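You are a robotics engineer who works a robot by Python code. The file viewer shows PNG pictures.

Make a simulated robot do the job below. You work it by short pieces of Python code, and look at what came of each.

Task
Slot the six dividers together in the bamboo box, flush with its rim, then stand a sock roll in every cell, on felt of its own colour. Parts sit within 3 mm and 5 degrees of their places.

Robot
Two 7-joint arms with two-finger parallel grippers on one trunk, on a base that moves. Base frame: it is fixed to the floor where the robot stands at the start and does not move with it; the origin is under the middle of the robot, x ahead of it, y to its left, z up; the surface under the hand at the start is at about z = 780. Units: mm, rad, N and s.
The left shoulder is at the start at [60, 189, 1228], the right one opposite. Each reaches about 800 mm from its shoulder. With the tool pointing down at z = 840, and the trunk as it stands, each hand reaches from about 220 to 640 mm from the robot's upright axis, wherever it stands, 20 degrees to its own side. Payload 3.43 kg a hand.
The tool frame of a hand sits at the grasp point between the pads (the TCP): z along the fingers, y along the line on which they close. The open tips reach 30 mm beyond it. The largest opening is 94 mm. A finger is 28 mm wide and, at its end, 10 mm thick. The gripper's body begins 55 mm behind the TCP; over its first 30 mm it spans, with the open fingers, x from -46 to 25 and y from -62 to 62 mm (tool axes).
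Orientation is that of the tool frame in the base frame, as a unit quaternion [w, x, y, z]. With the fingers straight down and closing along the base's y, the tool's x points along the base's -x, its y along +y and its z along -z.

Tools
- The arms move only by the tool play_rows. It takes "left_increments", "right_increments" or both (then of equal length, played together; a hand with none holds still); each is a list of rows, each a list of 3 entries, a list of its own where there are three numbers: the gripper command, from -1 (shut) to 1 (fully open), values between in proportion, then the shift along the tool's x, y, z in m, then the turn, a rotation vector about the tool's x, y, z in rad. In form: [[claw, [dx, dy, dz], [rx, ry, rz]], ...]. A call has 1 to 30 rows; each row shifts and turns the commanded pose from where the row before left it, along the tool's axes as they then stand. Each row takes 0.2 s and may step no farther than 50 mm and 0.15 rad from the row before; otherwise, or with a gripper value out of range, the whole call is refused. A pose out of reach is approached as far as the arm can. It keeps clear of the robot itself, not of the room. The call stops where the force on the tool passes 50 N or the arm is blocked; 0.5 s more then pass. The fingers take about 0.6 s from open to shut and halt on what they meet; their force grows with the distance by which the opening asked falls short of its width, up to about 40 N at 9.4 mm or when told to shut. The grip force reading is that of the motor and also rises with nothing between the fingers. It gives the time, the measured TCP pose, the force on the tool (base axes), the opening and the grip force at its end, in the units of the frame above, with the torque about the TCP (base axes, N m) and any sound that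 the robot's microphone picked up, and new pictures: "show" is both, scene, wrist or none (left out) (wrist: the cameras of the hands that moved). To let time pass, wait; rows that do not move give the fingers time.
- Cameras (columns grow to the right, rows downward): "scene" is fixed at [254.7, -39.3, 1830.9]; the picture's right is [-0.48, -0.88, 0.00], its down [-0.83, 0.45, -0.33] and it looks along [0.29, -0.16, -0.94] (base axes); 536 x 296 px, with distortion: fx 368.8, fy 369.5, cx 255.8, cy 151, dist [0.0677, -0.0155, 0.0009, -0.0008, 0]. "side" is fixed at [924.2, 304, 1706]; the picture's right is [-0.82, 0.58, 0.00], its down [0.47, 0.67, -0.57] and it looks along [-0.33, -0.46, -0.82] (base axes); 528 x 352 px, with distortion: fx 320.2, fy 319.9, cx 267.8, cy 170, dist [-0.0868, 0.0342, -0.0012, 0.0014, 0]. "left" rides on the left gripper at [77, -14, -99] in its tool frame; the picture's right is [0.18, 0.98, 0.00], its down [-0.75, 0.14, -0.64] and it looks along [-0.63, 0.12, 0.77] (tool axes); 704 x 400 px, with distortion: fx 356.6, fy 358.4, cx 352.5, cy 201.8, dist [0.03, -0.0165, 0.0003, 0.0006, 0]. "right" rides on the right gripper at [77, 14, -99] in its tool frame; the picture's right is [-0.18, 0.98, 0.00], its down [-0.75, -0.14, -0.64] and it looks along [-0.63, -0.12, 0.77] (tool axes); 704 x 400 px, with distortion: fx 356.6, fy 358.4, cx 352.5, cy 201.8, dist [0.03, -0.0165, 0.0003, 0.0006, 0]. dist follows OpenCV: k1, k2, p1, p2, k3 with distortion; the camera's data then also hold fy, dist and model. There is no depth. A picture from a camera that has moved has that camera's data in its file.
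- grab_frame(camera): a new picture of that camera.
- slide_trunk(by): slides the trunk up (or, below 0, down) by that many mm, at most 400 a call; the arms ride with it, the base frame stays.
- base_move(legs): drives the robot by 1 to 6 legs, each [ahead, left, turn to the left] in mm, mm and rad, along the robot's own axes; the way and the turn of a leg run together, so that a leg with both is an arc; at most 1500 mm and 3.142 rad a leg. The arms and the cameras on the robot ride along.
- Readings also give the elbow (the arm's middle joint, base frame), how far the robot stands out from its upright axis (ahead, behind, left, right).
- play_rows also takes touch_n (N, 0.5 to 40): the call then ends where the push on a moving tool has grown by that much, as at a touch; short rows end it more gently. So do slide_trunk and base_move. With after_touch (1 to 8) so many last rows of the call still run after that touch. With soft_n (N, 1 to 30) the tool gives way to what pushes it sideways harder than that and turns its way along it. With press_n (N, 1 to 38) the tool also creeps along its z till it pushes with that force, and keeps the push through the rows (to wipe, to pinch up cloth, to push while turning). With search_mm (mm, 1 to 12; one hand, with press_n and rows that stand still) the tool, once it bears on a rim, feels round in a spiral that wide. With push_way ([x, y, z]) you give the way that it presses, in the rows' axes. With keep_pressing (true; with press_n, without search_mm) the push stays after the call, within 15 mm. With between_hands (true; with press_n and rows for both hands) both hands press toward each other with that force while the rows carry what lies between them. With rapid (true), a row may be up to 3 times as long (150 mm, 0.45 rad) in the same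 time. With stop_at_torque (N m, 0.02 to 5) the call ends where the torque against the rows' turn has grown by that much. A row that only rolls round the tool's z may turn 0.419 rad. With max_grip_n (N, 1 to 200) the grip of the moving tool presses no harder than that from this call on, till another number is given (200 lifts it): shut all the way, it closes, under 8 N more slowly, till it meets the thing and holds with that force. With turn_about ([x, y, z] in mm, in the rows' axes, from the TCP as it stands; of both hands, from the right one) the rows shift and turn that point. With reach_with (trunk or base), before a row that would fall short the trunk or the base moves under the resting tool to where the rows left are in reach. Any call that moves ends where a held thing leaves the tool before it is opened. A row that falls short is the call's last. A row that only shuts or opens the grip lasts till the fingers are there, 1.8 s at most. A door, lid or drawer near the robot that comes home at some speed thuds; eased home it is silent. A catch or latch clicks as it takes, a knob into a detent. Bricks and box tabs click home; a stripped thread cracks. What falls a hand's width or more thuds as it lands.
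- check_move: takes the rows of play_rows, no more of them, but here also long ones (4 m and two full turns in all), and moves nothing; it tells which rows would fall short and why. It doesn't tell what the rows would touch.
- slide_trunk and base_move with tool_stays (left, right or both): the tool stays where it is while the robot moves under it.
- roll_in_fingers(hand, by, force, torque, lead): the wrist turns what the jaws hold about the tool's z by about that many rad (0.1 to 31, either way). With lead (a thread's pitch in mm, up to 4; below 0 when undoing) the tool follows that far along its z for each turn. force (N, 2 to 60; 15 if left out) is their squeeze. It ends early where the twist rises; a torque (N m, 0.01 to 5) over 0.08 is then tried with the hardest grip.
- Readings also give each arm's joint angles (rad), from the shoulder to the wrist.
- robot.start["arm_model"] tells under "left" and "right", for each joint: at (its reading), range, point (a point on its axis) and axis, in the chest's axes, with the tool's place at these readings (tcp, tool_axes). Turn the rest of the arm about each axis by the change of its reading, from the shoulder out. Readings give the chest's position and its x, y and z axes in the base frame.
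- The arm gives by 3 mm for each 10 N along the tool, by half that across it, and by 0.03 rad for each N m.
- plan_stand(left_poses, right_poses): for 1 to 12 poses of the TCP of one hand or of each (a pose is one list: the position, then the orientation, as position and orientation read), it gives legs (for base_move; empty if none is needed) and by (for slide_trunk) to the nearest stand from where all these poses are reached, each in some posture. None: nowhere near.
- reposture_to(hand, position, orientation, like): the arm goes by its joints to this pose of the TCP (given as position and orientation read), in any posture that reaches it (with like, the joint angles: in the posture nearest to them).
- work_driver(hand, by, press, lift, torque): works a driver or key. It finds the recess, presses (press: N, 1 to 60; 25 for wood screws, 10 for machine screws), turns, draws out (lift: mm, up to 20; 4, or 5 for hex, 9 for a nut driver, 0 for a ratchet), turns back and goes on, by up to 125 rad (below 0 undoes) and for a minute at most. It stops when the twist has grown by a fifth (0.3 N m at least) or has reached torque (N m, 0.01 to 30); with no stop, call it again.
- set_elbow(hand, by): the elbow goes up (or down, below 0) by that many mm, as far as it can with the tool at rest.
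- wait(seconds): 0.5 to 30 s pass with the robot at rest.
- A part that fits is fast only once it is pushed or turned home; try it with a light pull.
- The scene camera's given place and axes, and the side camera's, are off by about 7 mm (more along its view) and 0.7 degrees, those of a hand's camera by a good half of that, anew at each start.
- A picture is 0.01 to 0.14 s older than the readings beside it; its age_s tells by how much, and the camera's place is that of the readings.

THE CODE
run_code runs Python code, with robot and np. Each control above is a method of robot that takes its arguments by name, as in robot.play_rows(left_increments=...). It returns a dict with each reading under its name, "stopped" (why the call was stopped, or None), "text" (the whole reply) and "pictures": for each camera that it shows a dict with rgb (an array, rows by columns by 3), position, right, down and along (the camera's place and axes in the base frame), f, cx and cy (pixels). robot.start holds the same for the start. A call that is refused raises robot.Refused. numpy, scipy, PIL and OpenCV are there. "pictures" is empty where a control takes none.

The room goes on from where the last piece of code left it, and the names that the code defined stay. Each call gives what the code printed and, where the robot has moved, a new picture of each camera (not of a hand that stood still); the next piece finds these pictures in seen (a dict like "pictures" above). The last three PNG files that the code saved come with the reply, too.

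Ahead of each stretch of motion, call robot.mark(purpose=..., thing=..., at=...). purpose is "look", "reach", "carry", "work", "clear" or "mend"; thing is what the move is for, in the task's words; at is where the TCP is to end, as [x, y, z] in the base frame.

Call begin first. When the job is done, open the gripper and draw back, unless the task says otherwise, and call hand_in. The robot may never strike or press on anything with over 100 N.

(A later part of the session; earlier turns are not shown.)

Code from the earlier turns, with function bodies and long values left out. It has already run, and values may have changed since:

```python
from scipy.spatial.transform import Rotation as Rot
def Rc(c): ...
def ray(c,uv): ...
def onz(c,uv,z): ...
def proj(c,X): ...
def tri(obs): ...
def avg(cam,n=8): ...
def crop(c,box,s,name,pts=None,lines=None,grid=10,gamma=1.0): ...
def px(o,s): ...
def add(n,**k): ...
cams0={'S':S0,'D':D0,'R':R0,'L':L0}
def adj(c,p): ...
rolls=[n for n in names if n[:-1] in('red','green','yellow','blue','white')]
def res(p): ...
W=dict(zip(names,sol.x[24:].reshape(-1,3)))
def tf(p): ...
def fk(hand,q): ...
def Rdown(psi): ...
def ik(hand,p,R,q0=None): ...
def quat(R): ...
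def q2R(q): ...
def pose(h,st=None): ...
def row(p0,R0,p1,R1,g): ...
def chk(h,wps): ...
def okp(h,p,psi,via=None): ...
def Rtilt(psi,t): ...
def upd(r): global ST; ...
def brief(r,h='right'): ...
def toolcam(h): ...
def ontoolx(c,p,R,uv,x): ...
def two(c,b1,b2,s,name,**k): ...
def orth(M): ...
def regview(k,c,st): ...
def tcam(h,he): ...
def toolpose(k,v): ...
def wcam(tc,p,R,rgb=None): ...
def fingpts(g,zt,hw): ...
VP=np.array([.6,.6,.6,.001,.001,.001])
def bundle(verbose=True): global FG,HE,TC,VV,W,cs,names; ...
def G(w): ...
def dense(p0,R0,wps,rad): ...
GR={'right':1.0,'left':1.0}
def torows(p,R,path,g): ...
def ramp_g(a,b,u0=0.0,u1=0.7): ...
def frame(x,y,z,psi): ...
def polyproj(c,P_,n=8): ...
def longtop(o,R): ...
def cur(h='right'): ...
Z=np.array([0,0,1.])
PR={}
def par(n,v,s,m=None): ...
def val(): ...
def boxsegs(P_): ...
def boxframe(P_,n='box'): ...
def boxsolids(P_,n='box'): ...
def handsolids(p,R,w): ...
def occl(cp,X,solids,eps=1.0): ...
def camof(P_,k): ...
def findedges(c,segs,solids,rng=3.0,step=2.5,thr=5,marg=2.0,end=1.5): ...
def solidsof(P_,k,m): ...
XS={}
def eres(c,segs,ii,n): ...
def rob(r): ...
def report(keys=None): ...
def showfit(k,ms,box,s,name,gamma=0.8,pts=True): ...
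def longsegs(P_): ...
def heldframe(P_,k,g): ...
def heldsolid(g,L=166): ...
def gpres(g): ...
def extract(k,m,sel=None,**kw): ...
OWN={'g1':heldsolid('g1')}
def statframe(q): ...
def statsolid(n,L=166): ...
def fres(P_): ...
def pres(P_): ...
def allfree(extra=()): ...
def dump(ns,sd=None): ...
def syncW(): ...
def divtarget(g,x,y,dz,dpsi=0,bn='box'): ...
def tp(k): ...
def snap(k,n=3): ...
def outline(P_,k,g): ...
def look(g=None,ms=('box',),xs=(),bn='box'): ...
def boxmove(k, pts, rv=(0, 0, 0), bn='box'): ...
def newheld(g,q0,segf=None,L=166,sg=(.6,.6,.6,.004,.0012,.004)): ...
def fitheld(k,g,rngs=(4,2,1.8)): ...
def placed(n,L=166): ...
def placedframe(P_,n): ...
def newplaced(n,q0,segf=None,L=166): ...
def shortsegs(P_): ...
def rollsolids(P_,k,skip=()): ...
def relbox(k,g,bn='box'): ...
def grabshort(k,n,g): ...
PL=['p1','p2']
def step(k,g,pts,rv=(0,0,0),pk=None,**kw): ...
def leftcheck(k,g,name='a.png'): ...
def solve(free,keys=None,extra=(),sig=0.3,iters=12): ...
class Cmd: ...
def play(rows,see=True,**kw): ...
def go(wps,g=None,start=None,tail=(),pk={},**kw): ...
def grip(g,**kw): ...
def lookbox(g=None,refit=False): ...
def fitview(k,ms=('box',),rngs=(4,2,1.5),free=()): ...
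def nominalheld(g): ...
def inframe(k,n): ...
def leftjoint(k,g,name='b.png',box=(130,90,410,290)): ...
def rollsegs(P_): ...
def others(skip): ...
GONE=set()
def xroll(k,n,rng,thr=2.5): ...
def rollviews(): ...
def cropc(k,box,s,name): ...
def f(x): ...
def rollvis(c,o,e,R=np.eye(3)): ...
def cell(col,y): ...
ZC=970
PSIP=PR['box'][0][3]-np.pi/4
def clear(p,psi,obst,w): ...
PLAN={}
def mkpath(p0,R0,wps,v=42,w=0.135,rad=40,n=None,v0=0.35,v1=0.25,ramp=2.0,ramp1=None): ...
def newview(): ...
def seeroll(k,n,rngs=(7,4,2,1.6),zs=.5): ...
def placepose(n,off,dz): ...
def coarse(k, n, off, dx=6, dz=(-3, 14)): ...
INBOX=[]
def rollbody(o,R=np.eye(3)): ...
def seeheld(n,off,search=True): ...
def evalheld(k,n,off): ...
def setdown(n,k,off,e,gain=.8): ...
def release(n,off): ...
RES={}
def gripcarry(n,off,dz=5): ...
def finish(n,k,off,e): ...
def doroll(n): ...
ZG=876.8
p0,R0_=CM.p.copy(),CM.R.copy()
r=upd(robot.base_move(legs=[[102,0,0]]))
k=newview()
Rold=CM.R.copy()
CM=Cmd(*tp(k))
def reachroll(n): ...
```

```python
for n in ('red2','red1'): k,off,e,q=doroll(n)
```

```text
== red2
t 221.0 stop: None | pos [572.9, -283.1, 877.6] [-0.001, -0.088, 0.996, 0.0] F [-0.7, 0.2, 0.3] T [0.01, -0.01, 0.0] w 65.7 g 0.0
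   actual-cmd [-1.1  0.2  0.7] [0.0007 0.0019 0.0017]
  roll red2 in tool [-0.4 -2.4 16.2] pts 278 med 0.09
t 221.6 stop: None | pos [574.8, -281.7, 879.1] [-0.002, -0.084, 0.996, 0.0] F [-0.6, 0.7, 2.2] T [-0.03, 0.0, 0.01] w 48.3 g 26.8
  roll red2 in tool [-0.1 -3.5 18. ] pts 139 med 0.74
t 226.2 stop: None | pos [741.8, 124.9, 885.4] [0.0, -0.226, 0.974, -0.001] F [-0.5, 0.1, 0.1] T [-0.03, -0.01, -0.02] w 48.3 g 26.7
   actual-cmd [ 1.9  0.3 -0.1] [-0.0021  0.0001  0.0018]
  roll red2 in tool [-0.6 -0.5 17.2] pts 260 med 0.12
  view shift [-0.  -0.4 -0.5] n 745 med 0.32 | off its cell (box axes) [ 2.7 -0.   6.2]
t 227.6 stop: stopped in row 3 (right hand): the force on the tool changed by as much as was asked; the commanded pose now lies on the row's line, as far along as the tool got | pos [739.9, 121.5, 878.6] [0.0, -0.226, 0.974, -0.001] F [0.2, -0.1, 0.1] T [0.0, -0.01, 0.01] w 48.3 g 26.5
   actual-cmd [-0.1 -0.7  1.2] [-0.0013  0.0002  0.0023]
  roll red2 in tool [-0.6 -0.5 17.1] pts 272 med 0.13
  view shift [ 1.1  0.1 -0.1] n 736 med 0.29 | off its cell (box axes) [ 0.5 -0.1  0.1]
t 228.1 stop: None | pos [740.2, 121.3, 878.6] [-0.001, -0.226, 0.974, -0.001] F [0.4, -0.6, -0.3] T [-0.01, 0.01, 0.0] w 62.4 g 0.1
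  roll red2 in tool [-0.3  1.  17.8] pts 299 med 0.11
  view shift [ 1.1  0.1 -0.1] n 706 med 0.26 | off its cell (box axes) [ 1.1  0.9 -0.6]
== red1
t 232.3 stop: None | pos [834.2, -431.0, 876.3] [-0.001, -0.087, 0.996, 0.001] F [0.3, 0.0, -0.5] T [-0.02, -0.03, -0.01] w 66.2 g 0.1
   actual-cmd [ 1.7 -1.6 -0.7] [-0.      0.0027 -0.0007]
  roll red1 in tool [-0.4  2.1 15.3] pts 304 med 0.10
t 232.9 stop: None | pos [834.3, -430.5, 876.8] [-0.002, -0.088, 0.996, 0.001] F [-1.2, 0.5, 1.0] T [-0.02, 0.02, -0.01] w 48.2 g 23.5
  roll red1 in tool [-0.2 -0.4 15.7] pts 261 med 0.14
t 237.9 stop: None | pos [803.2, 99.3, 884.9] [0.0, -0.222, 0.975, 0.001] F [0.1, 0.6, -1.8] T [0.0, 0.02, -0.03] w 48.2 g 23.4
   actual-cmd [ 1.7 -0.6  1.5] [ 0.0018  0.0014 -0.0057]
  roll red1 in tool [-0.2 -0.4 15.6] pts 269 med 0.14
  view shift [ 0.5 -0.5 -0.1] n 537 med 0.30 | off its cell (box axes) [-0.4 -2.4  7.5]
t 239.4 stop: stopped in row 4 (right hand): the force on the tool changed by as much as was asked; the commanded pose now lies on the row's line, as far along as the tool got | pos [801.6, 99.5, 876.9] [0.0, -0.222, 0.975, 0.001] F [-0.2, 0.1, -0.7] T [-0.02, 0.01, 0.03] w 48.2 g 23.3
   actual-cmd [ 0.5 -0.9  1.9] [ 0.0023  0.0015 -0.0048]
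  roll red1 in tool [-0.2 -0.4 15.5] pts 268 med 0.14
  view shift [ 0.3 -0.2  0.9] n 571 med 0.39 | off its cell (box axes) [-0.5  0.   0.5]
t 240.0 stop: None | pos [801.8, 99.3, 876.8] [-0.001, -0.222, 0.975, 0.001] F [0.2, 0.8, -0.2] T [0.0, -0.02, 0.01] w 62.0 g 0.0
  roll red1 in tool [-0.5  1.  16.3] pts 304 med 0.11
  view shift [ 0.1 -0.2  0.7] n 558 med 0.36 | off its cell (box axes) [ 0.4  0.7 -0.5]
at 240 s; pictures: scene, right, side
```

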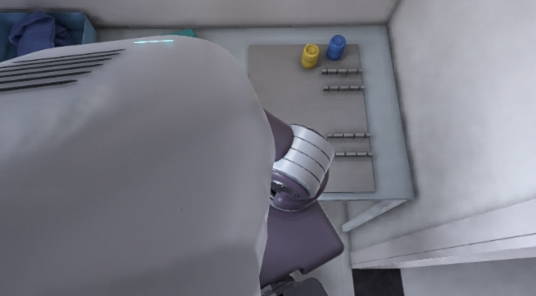

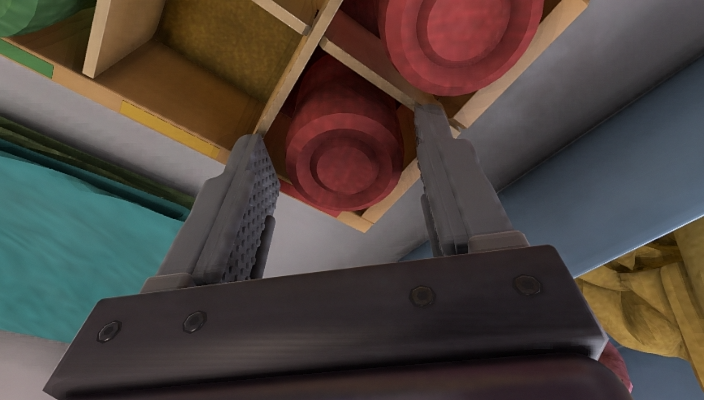

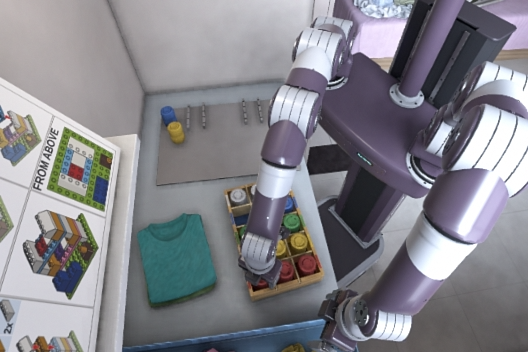

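```python
def gripcarry(n,off,dz=5):
    r=grip(G(42)); assert 43<r['right_gripper_width']<54
    GONE.add(n); k=newview(); p,R=tp(k); o0=np.array([off[0],-.3,off[2]+.3]); PR[n][0][:]=p+R@o0
    off,q=seeroll(k,n,rngs=(4,2,1.6),zs=1)
    if q>.4: off=o0
    p0,R0_=CM.p.copy(),CM.R.copy(); pp,Rp=placepose(n,off,dz)
    robot.mark(purpose='carry',thing=n[:-1]+' sock roll',at=(pp-dz*Z).round().tolist())
    go([(np.r_[p0[:2],ZC],R0_),(np.r_[pp[:2],ZC],Rp),(pp,Rp)],pk=dict(rad=22,v=46,v0=.15,v1=.15,ramp1=8))
    return seeheld(n,off)
for n in ('yellow1','blue1'): k,off,e,q=doroll(n)
```

```text
== yellow1
t 244.4 stop: None | pos [755.2, -511.8, 875.8] [0.0, -0.089, 0.996, -0.001] F [-0.9, -1.0, 0.1] T [-0.02, -0.02, 0.0] w 66.2 g 0.1
   actual-cmd [-1.4 -1.9 -1. ] [-0.0016  0.0006  0.0047]
  roll yellow1 in tool [-2.1  1.9 14.3] pts 288 med 0.11
t 244.9 stop: None | pos [755.2, -511.6, 875.7] [0.0, -0.089, 0.996, -0.001] F [-0.5, 0.2, 0.7] T [-0.01, 0.0, 0.02] w 48.3 g 24.4
  roll yellow1 in tool [-1.9 -0.3 14. ] pts 268 med 0.11
t 250.0 stop: None | pos [778.9, 39.3, 881.2] [-0.002, -0.223, 0.975, 0.0] F [0.0, 0.1, 0.8] T [0.02, 0.0, 0.01] w 48.3 g 24.6
   actual-cmd [-0.3  0.9  0.1] [-0.001   0.0043 -0.0036]
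  roll yellow1 in tool [-2.  -0.3 14.2] pts 281 med 0.10
  view shift [ 0.  -0.4  0.2] n 640 med 0.18 | off its cell (box axes) [0.4 0.5 6.1]
t 251.6 stop: stopped in row 3 (right hand): the force on the tool changed by as much as was asked; the commanded pose now lies on the row's line, as far along as the tool got | pos [778.5, 40.8, 875.6] [-0.002, -0.223, 0.975, 0.001] F [-0.3, 1.3, 1.1] T [0.03, 0.01, 0.0] w 48.3 g 24.2
   actual-cmd [-0.1  2.1  1.7] [-0.0005  0.0043 -0.0028]
  roll yellow1 in tool [-2.1 -0.3 14.2] pts 279 med 0.12
  view shift [-0.3 -1.3 -0.4] n 653 med 0.18 | off its cell (box axes) [ 0.6  0.5 -0.5]
t 252.1 stop: None | pos [778.1, 39.2, 875.2] [-0.002, -0.223, 0.975, 0.001] F [-0.7, -0.9, -0.1] T [-0.04, 0.02, 0.05] w 62.4 g 0.1
  roll yellow1 in tool [-2.2 -0.5 14. ] pts 304 med 0.10
  view shift [-0.4 -0.6 -0.3] n 589 med 0.16 | off its cell (box axes) [ 0.3  0.8 -0.5]
== blue1
t 257.0 stop: None | pos [745.9, -599.9, 877.2] [0.001, -0.088, 0.996, 0.001] F [-0.7, -0.6, 1.0] T [0.04, -0.01, -0.01] w 66.1 g 0.0
   actual-cmd [ 1.7 -1.4  0.7] [ 0.0029 -0.0024  0.0028]
  roll blue1 in tool [ 0.5  1.5 16.5] pts 293 med 0.10
t 257.6 stop: None | pos [746.8, -598.3, 877.5] [0.001, -0.089, 0.996, 0.001] F [-0.6, -0.4, 0.7] T [0.01, 0.0, -0.01] w 48.6 g 25.6
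  roll blue1 in tool [ 0.8 -0.2 16.4] pts 267 med 0.12
t 263.0 stop: None | pos [740.4, -79.3, 884.1] [-0.001, -0.227, 0.974, 0.0] F [0.2, 1.3, 0.0] T [0.02, 0.0, 0.0] w 48.6 g 25.7
   actual-cmd [0.7 1.5 0.5] [-0.001   0.0008  0.0033]
  roll blue1 in tool [ 0.8 -0.2 16.5] pts 276 med 0.14
  view shift [-0.3  0.5 -0.5] n 661 med 0.26 | off its cell (box axes) [1.9 0.2 5.8]
t 264.0 stop: None | pos [738.9, -82.6, 878.3] [-0.001, -0.226, 0.974, 0.0] F [0.0, 0.0, 0.1] T [-0.01, 0.03, 0.0] w 48.6 g 25.2
   actual-cmd [-1.8 -0.2  1.3] [-0.0024  0.0003  0.0031]
  roll blue1 in tool [ 0.7 -0.3 16.6] pts 276 med 0.16
  view shift [-0.1  0.7 -0.2] n 646 med 0.13 | off its cell (box axes) [-1.2  1.7 -0.3]
t 264.6 stop: None | pos [739.2, -83.1, 878.4] [-0.001, -0.227, 0.974, -0.001] F [0.4, 0.9, -1.7] T [0.02, 0.02, 0.01] w 62.6 g 0.1
  roll blue1 in tool [ 1.4 -0.3 16.7] pts 302 med 0.11
  view shift [-0.1  0.8 -0.1] n 585 med 0.14 | off its cell (box axes) [-2.   1.6 -0.3]
at 265 s; pictures: scene, right, side
```

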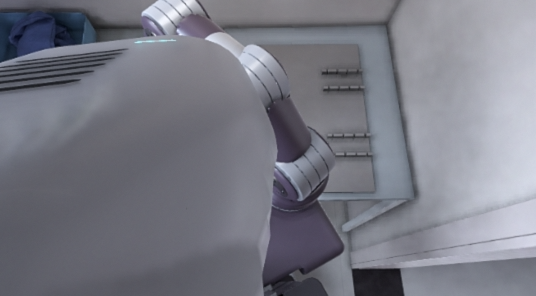

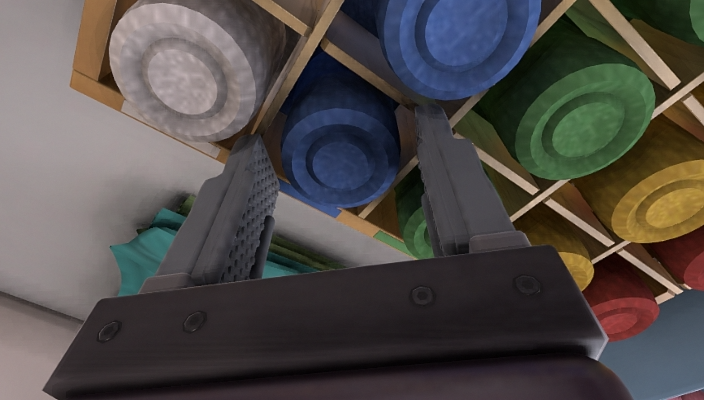

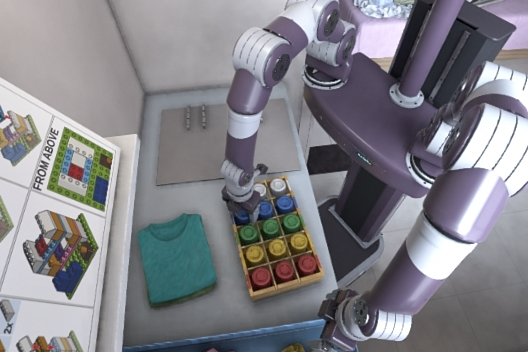

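```python
GONE=set()
k=newview(); cams0[k]=avg('right',8)
XS[k]=[OWN[m] for m in PL]+[lambda P_,kk,L=list(INBOX):[s for m in L for s in rollbody(P_[m])]]
PR['v'+k][2]=VP*3
for m in PL: PR[m][1][:]=PR[m][0]
for rng in (3,2,1.5):
    ks=[(k,m) for m in ['box']+PL if extract(k,m,rng=rng)]
    sd=solve(['v'+k]+PL,ks,sig=rng/4)
report(ks); dump(['v'+k]+PL,sd)
ob,Rb=boxframe(val())
for n in ('blue1','white3','blue3','green2','yellow3'):
    seeroll(k,n,rngs=(3,2,1.6),zs=1); print(n,((PR[n][0]-cell(n[:-1],PLAN[n][1]))@Rb).round(2),RES[n].round(1))
showfit(k,['box']+PL,(60,0,560,260),3,'a.png')
```

```text
R114 box 70 med|r| 0.09  >0.7px 0.03
R114 p1 213 med|r| 0.04  >0.7px 0.01
R114 p2 94 med|r| 0.06  >0.7px 0.00
R114 p4 122 med|r| 0.13  >0.7px 0.03
R114 p5 62 med|r| 0.06  >0.7px 0.00
R114 p6 27 med|r| 0.05  >0.7px 0.00
vR114 [-0.2473  0.6622 -0.2241 -0.      0.0004 -0.0017] [0.1706 0.1526 0.147  0.0016 0.0022 0.0013]
p1 [ -0.6211 -32.3021   0.0228   0.0002   0.0022] [0.138  0.171  0.2585 0.0011 0.0027]
p2 [-0.1828 31.7072 -0.1876  0.0003  0.0067] [0.5037 0.1892 0.4366 0.0018 0.0146]
p3 [95.9749  0.0489 -0.1715 -1.5701 -0.0011] [1.    0.6   0.5   0.02  0.015]
p4 [-96.7444   1.1095  -0.3999  -1.5759   0.0041] [0.1903 0.5906 0.4895 0.0026 0.0025]
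p5 [31.5341  0.9243  0.1762 -1.577   0.0113] [0.5017 0.6    0.4467 0.003  0.0128]
p6 [-32.9013  -0.2998   0.0731  -1.5754   0.0017] [0.3048 0.3599 0.4247 0.0023 0.0147]
  roll blue1 in tool [ 1.4 -0.3 16.7] pts 303 med 0.11
blue1 [-2.03  1.78 18.85] [-2.   1.6 -0.3]
  roll white3 in tool [ 43.3 -45.2  16.7] pts 420 med 0.14
white3 [ 0.6  -0.5  19.01] [ 0.9 -0.8 -0.9]
  roll blue3 in tool [43.5 46.3 16.8] pts 302 med 0.12
blue3 [ 0.95  0.55 18.73] [ 1.1  0.2 -0.3]
  roll green2 in tool [ 0.  90.5 16.5] pts 340 med 0.10
green2 [-1.04  1.2  18.77] [-1.   0.7 -0.7]
  roll yellow3 in tool [-46.1 136.3  16.2] pts 152 med 0.07
yellow3 [-0.06  1.18 18.89] [-0.2  0.6 -0.8]
at 265 s; pictures: a.png
```

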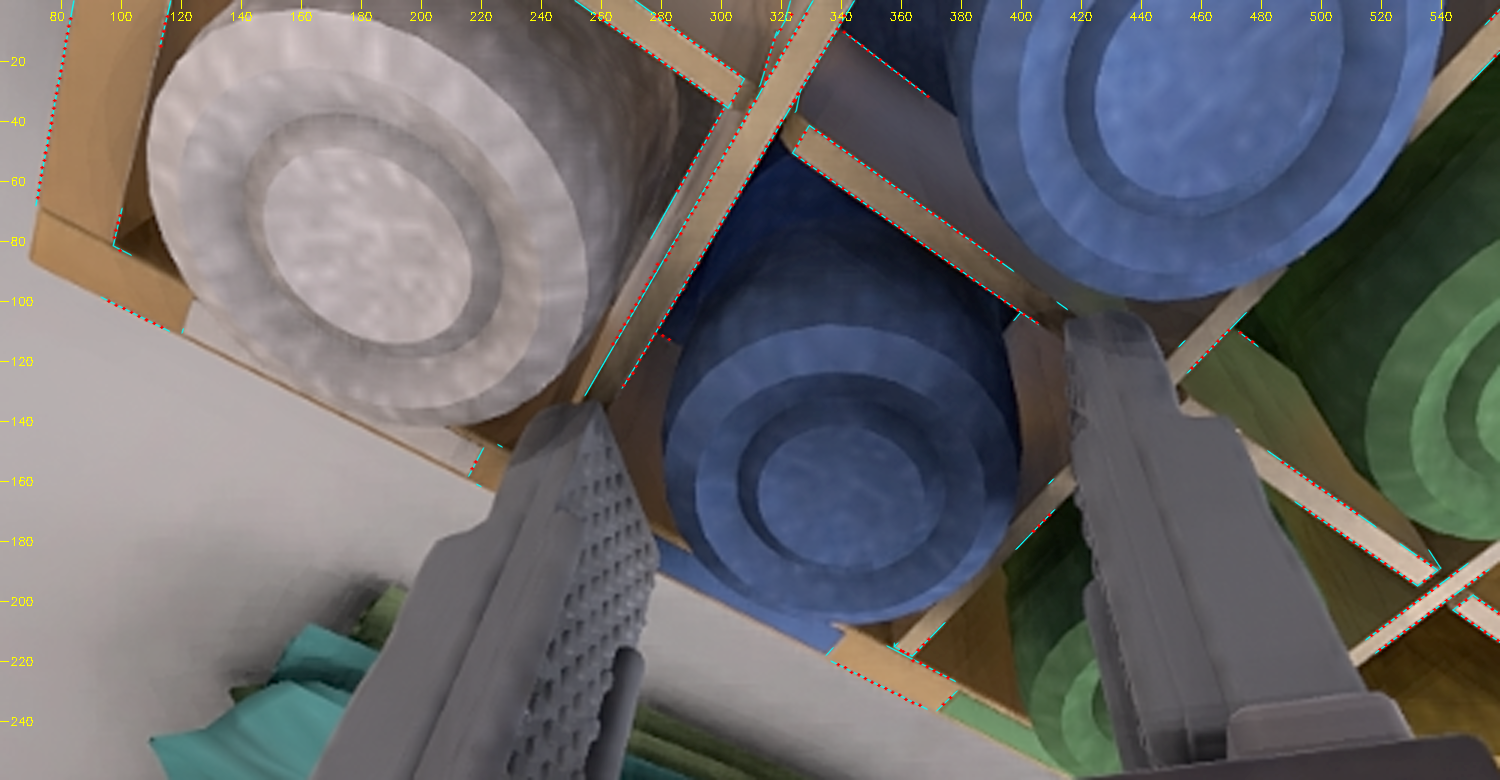

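```python
n='blue1'; INBOX.remove(n); GONE=set(rolls); off=np.array([1.4,-.3,16.7]); e=np.array([-2.03,1.78,0])
robot.mark(purpose='mend',thing='blue sock roll',at=placepose(n,off,0)[0].round().tolist())
grip(G(42))
p,R=tp(k); w=boxmove(k,[(0.2,-0.2,2.5),(1.3,-1.15,2.5)])
go(w,start=(p,R),pk=dict(n=3,rad=.5))
k,off,e,q=seeheld(n,off,False)
k,off,e,q=setdown(n,k,off,e,gain=.5)
assert np.hypot(*e[:2])<2 and e[2]<1.6
k,off,e,q=release(n,off)
```

```text
t 265.6 stop: None | pos [739.6, -82.0, 877.8] [-0.001, -0.226, 0.974, 0.0] F [-0.6, 0.0, -0.1] T [0.03, 0.02, 0.03] w 48.9 g 24.2
t 266.5 stop: None | pos [741.0, -81.5, 879.4] [-0.001, -0.226, 0.974, 0.0] F [0.1, 0.4, 0.5] T [-0.01, 0.0, 0.0] w 48.9 g 24.6
   actual-cmd [ 0.8 -0.5 -0.3] [-0.0024  0.0032  0.0022]
  roll blue1 in tool [ 1.3 -0.4 16.7] pts 283 med 0.11
  view shift [-0.3 -0.1 -0. ] n 656 med 0.07 | off its cell (box axes) [-0.9 -1.2  1. ]
t 267.7 stop: stopped in row 2 (right hand): the force on the tool changed by as much as was asked; the commanded pose now lies on the row's line, as far along as the tool got | pos [740.4, -80.8, 877.8] [-0.001, -0.226, 0.974, 0.0] F [-0.4, -0.2, 0.3] T [-0.01, -0.03, -0.01] w 48.9 g 24.6
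   actual-cmd [ 0.1 -0.3  0.7] [-0.001   0.0019  0.0028]
  roll blue1 in tool [ 1.3 -0.4 16.7] pts 279 med 0.11
  view shift [0.2 0.1 0.1] n 670 med 0.08 | off its cell (box axes) [-0.1 -0.5 -0.4]
t 268.2 stop: None | pos [741.3, -79.6, 879.3] [-0.001, -0.226, 0.974, 0.0] F [0.2, -0.6, 0.5] T [0.0, -0.02, -0.02] w 62.5 g 0.0
  roll blue1 in tool [ 0.9 -0.2 16.8] pts 297 med 0.11
  view shift [-0.6 -0.5 -0.6] n 579 med 0.07 | off its cell (box axes) [ 0.  -0.1 -0.4]
at 268 s; pictures: scene, side
```

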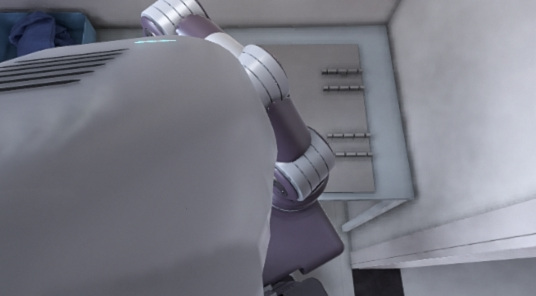

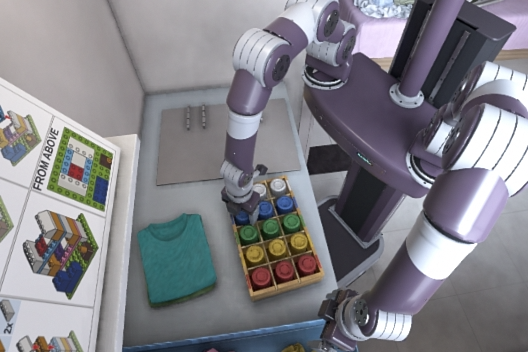

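```python
p0,R0_=CM.p.copy(),CM.R.copy(); tg=np.array([660,-135,1045.]); Rg=Rdown(np.radians(58)); g0=GR['right']
robot.mark(purpose='clear',thing='blue sock roll',at=tg.tolist())
go([(np.r_[p0[:2],950],R0_),(tg,Rg)],g=lambda i,N,u:g0+(1-g0)*float(np.clip((u-.8)/.6,0,1)),pk=dict(rad=35,v=42,v0=.3,v1=.25))
k=newview(); cams0[k]=avg('right',6)
XS[k]=[OWN[m] for m in PL]+[lambda P_,kk,L=list(INBOX):[s for m in L for s in rollbody(P_[m])]]
PR['v'+k][2]=VP*2
for rng in (3,2,1.5):
    ks=[(k,m) for m in ['box']+PL if extract(k,m,rng=rng)]
    sd=solve(['v'+k]+(PL if rng<3 else []),ks,sig=rng/4)
dump(['v'+k]+PL,sd)
for n in rolls:
    try:
        o,q=seeroll(k,n,rngs=(2.5,1.6),zs=.3); d=(PR[n][0]-cell(n[:-1],PLAN[n][1]))@Rb; print(n,d.round(1),'at release',RES[n][:2].round(1))
    except KeyError: print(n,'hidden; at release',RES[n][:2].round(1))
crop(cams0[k],(150,0,560,290),3,'a.png',gamma=.8,grid=0)
D1=avg('side',8); crop(D1,(130,150,340,312),6,'b.png',grid=0); crop(avg('left',3),(0,0,360,250),3,'c.png',grid=0,gamma=.8)
```

```text
t 270.5 stop: None | pos [657.1, -135.5, 1047.2] [0.002, -0.485, 0.874, 0.003] F [-0.1, 0.3, 0.4] T [0.02, -0.02, -0.02] w 93.5 g 0.1
   actual-cmd [-2.6  0.2  2.4] [ 0.0046 -0.0009  0.0016]
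vR118 [-0.9176 -0.5624 -0.3327  0.0011 -0.0004 -0.001 ] [0.3739 0.3128 0.2268 0.0015 0.0015 0.0008]
p1 [ -0.6225 -32.678   -0.1677  -0.0017   0.0028] [0.3021 0.1463 0.4678 0.001  0.004 ]
p2 [-0.449  31.3571  0.0098 -0.0006  0.0055] [0.3067 0.1075 0.4475 0.001  0.015 ]
p3 [95.6492  0.0488 -0.2537 -1.57   -0.0014] [0.5243 0.6    0.4502 0.0054 0.0148]
p4 [-97.0032   0.8682  -0.1512  -1.5746  -0.0027] [0.1971 0.2474 0.4481 0.0016 0.0068]
p5 [31.3907  0.9248  0.1984 -1.5784  0.0055] [0.4196 0.6    0.4647 0.0042 0.0148]
p6 [-33.019    0.0009  -0.0725  -1.5757  -0.0009] [0.3154 0.6    0.4791 0.0031 0.0148]
red1 hidden; at release [0.4 0.7]
green1 hidden; at release [ 0.1 -1.4]
  roll yellow1 in tool [-213.9  -12.7  186.9] pts 105 med 0.18
yellow1 [ 0.6  0.4 18.8] at release [0.3 0.8]
  roll blue1 in tool [-88.6 -42.2 186.2] pts 114 med 0.12
blue1 [-0.1 -0.2 18.8] at release [ 0.  -0.1]
  roll green2 in tool [-135.1   35.3  186.6] pts 113 med 0.12
green2 [-1.3  0.9 18.8] at release [-1.   0.7]
  roll blue2 in tool [-59.9  82.8 186.2] pts 93 med 0.08
blue2 [ 0.1  0.  18.8] at release [0.2 0. ]
  roll white1 in tool [  3.7  66.9 185.7] pts 112 med 0.12
white1 [-1.4 -1.2 18.9] at release [-1.2 -1.2]
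  roll white2 in tool [-11.8   6.1 186.2] pts 167 med 0.09
white2 [-0.   0.1 18.5] at release [ 0.8 -0.1]
  roll blue3 in tool [-74.8  20.8 186.3] pts 132 med 0.10
blue3 [ 0.7  0.3 18.7] at release [1.1 0.2]
red2 hidden; at release [1.1 0.9]
yellow2 hidden; at release [-0.8 -0.4]
  roll white3 in tool [-26.7 -56.7 185.6] pts 153 med 0.11
white3 [ 0.4 -0.4 19. ] at release [ 0.9 -0.8]
red3 hidden; at release [1.7 0. ]
  roll green3 in tool [-149.8  -28.4  186.6] pts 111 med 0.14
green3 [-1.3 -0.5 18.8] at release [-1.  -0.6]
  roll yellow3 in tool [-198.5   49.8  186.8] pts 103 med 0.17
yellow3 [-0.3  0.7 18.9] at release [-0.2  0.6]
at 270 s; pictures: scene, right, side, a.png, b.png, c.png
```

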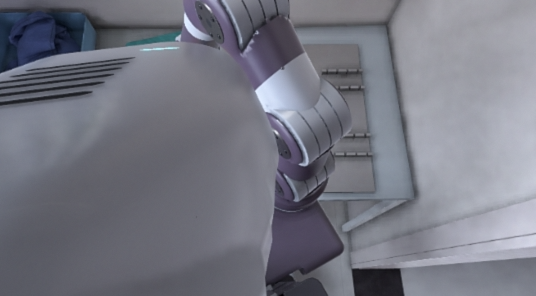

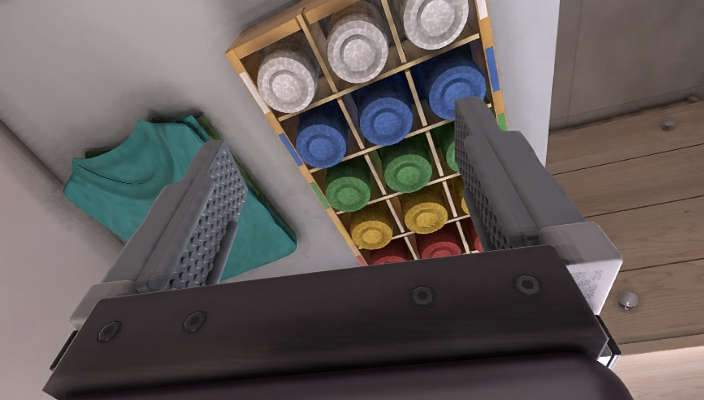

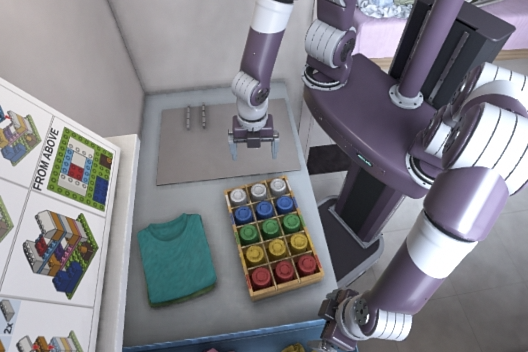

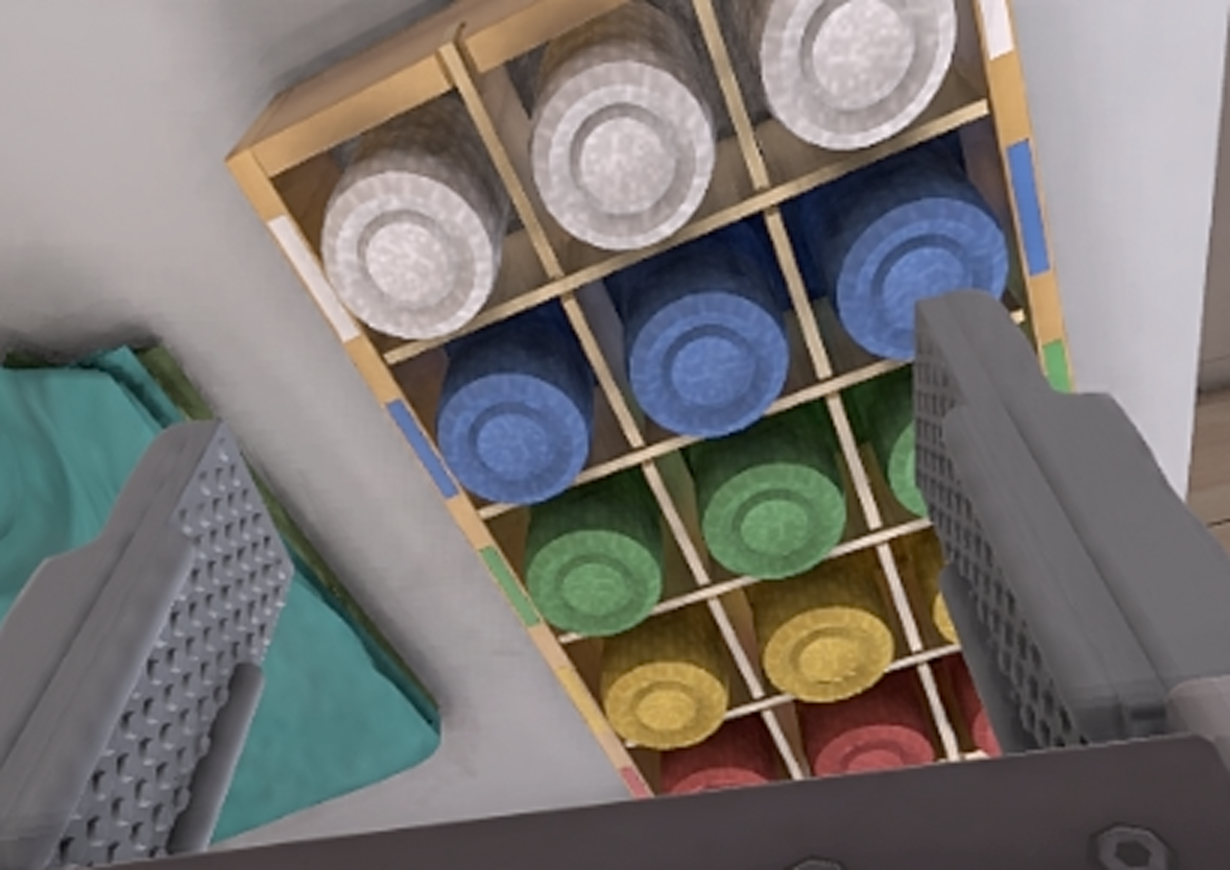

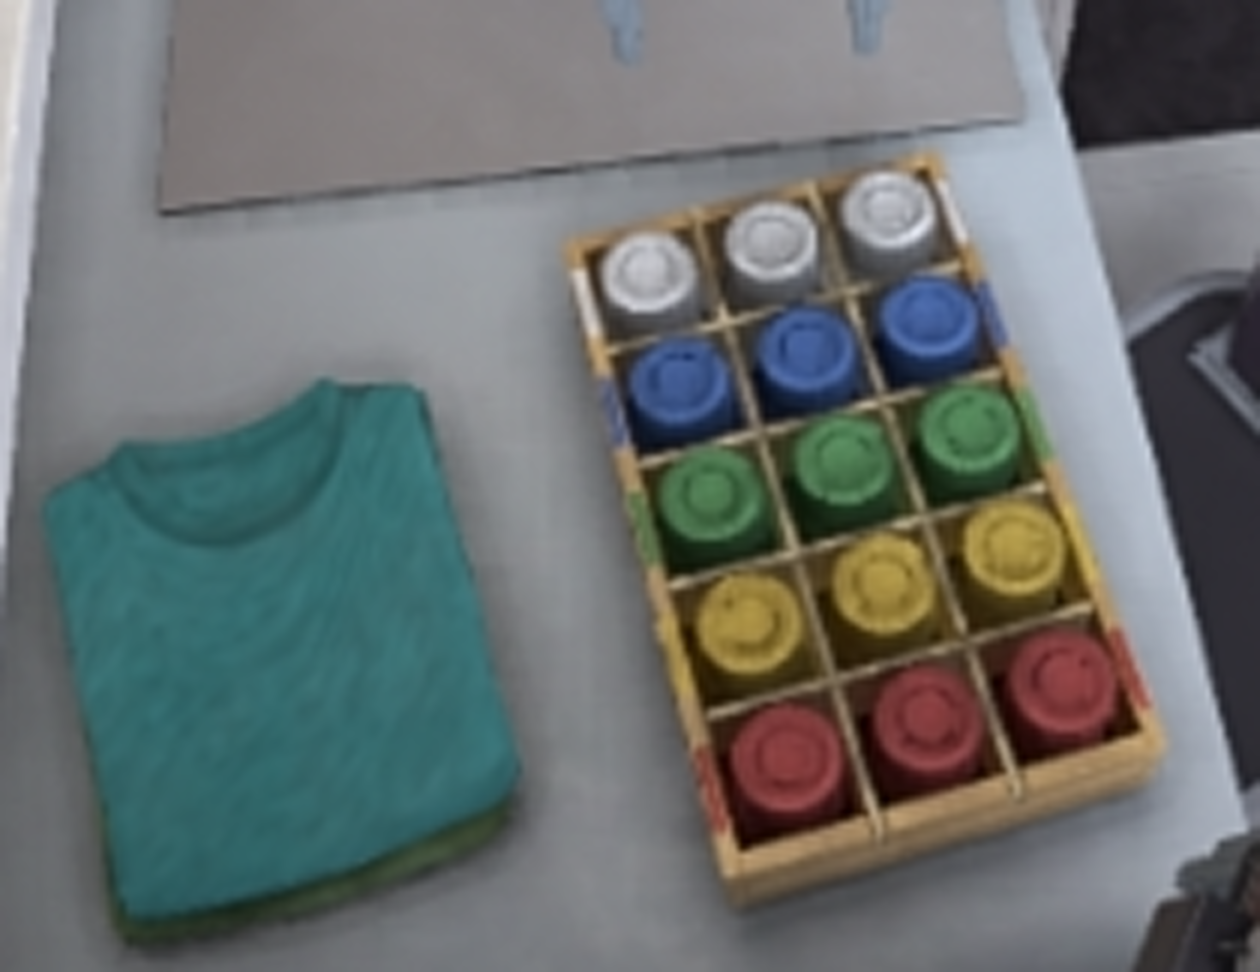

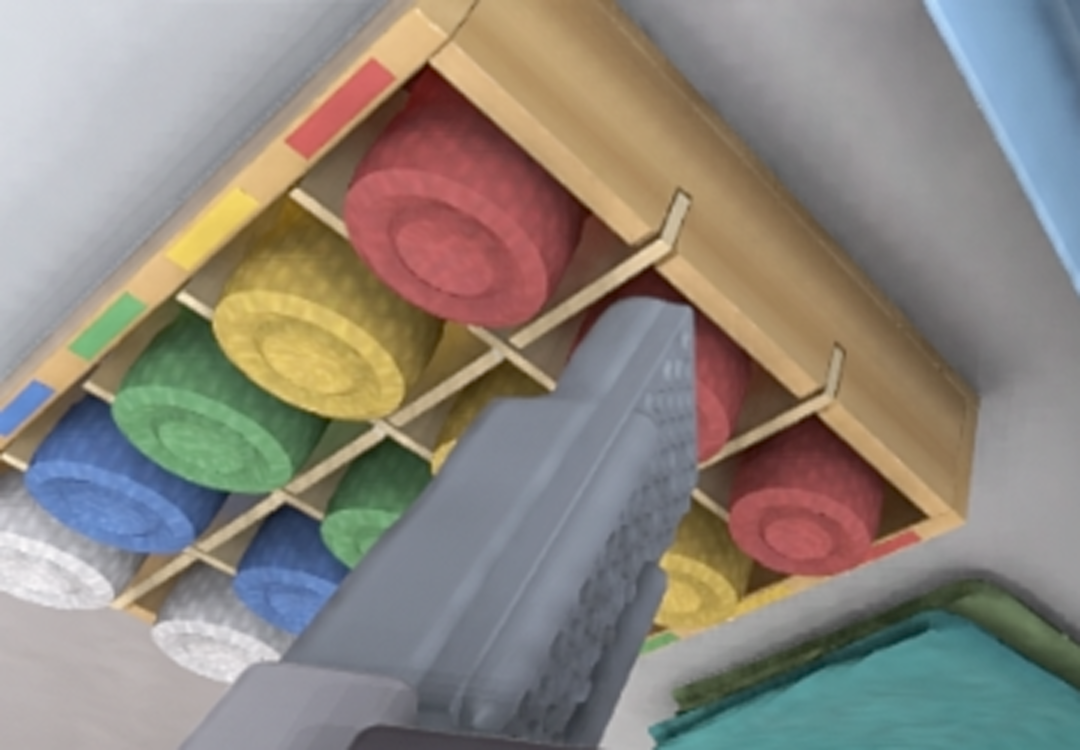

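Request:
hand_in()

```text
Handed in.
```

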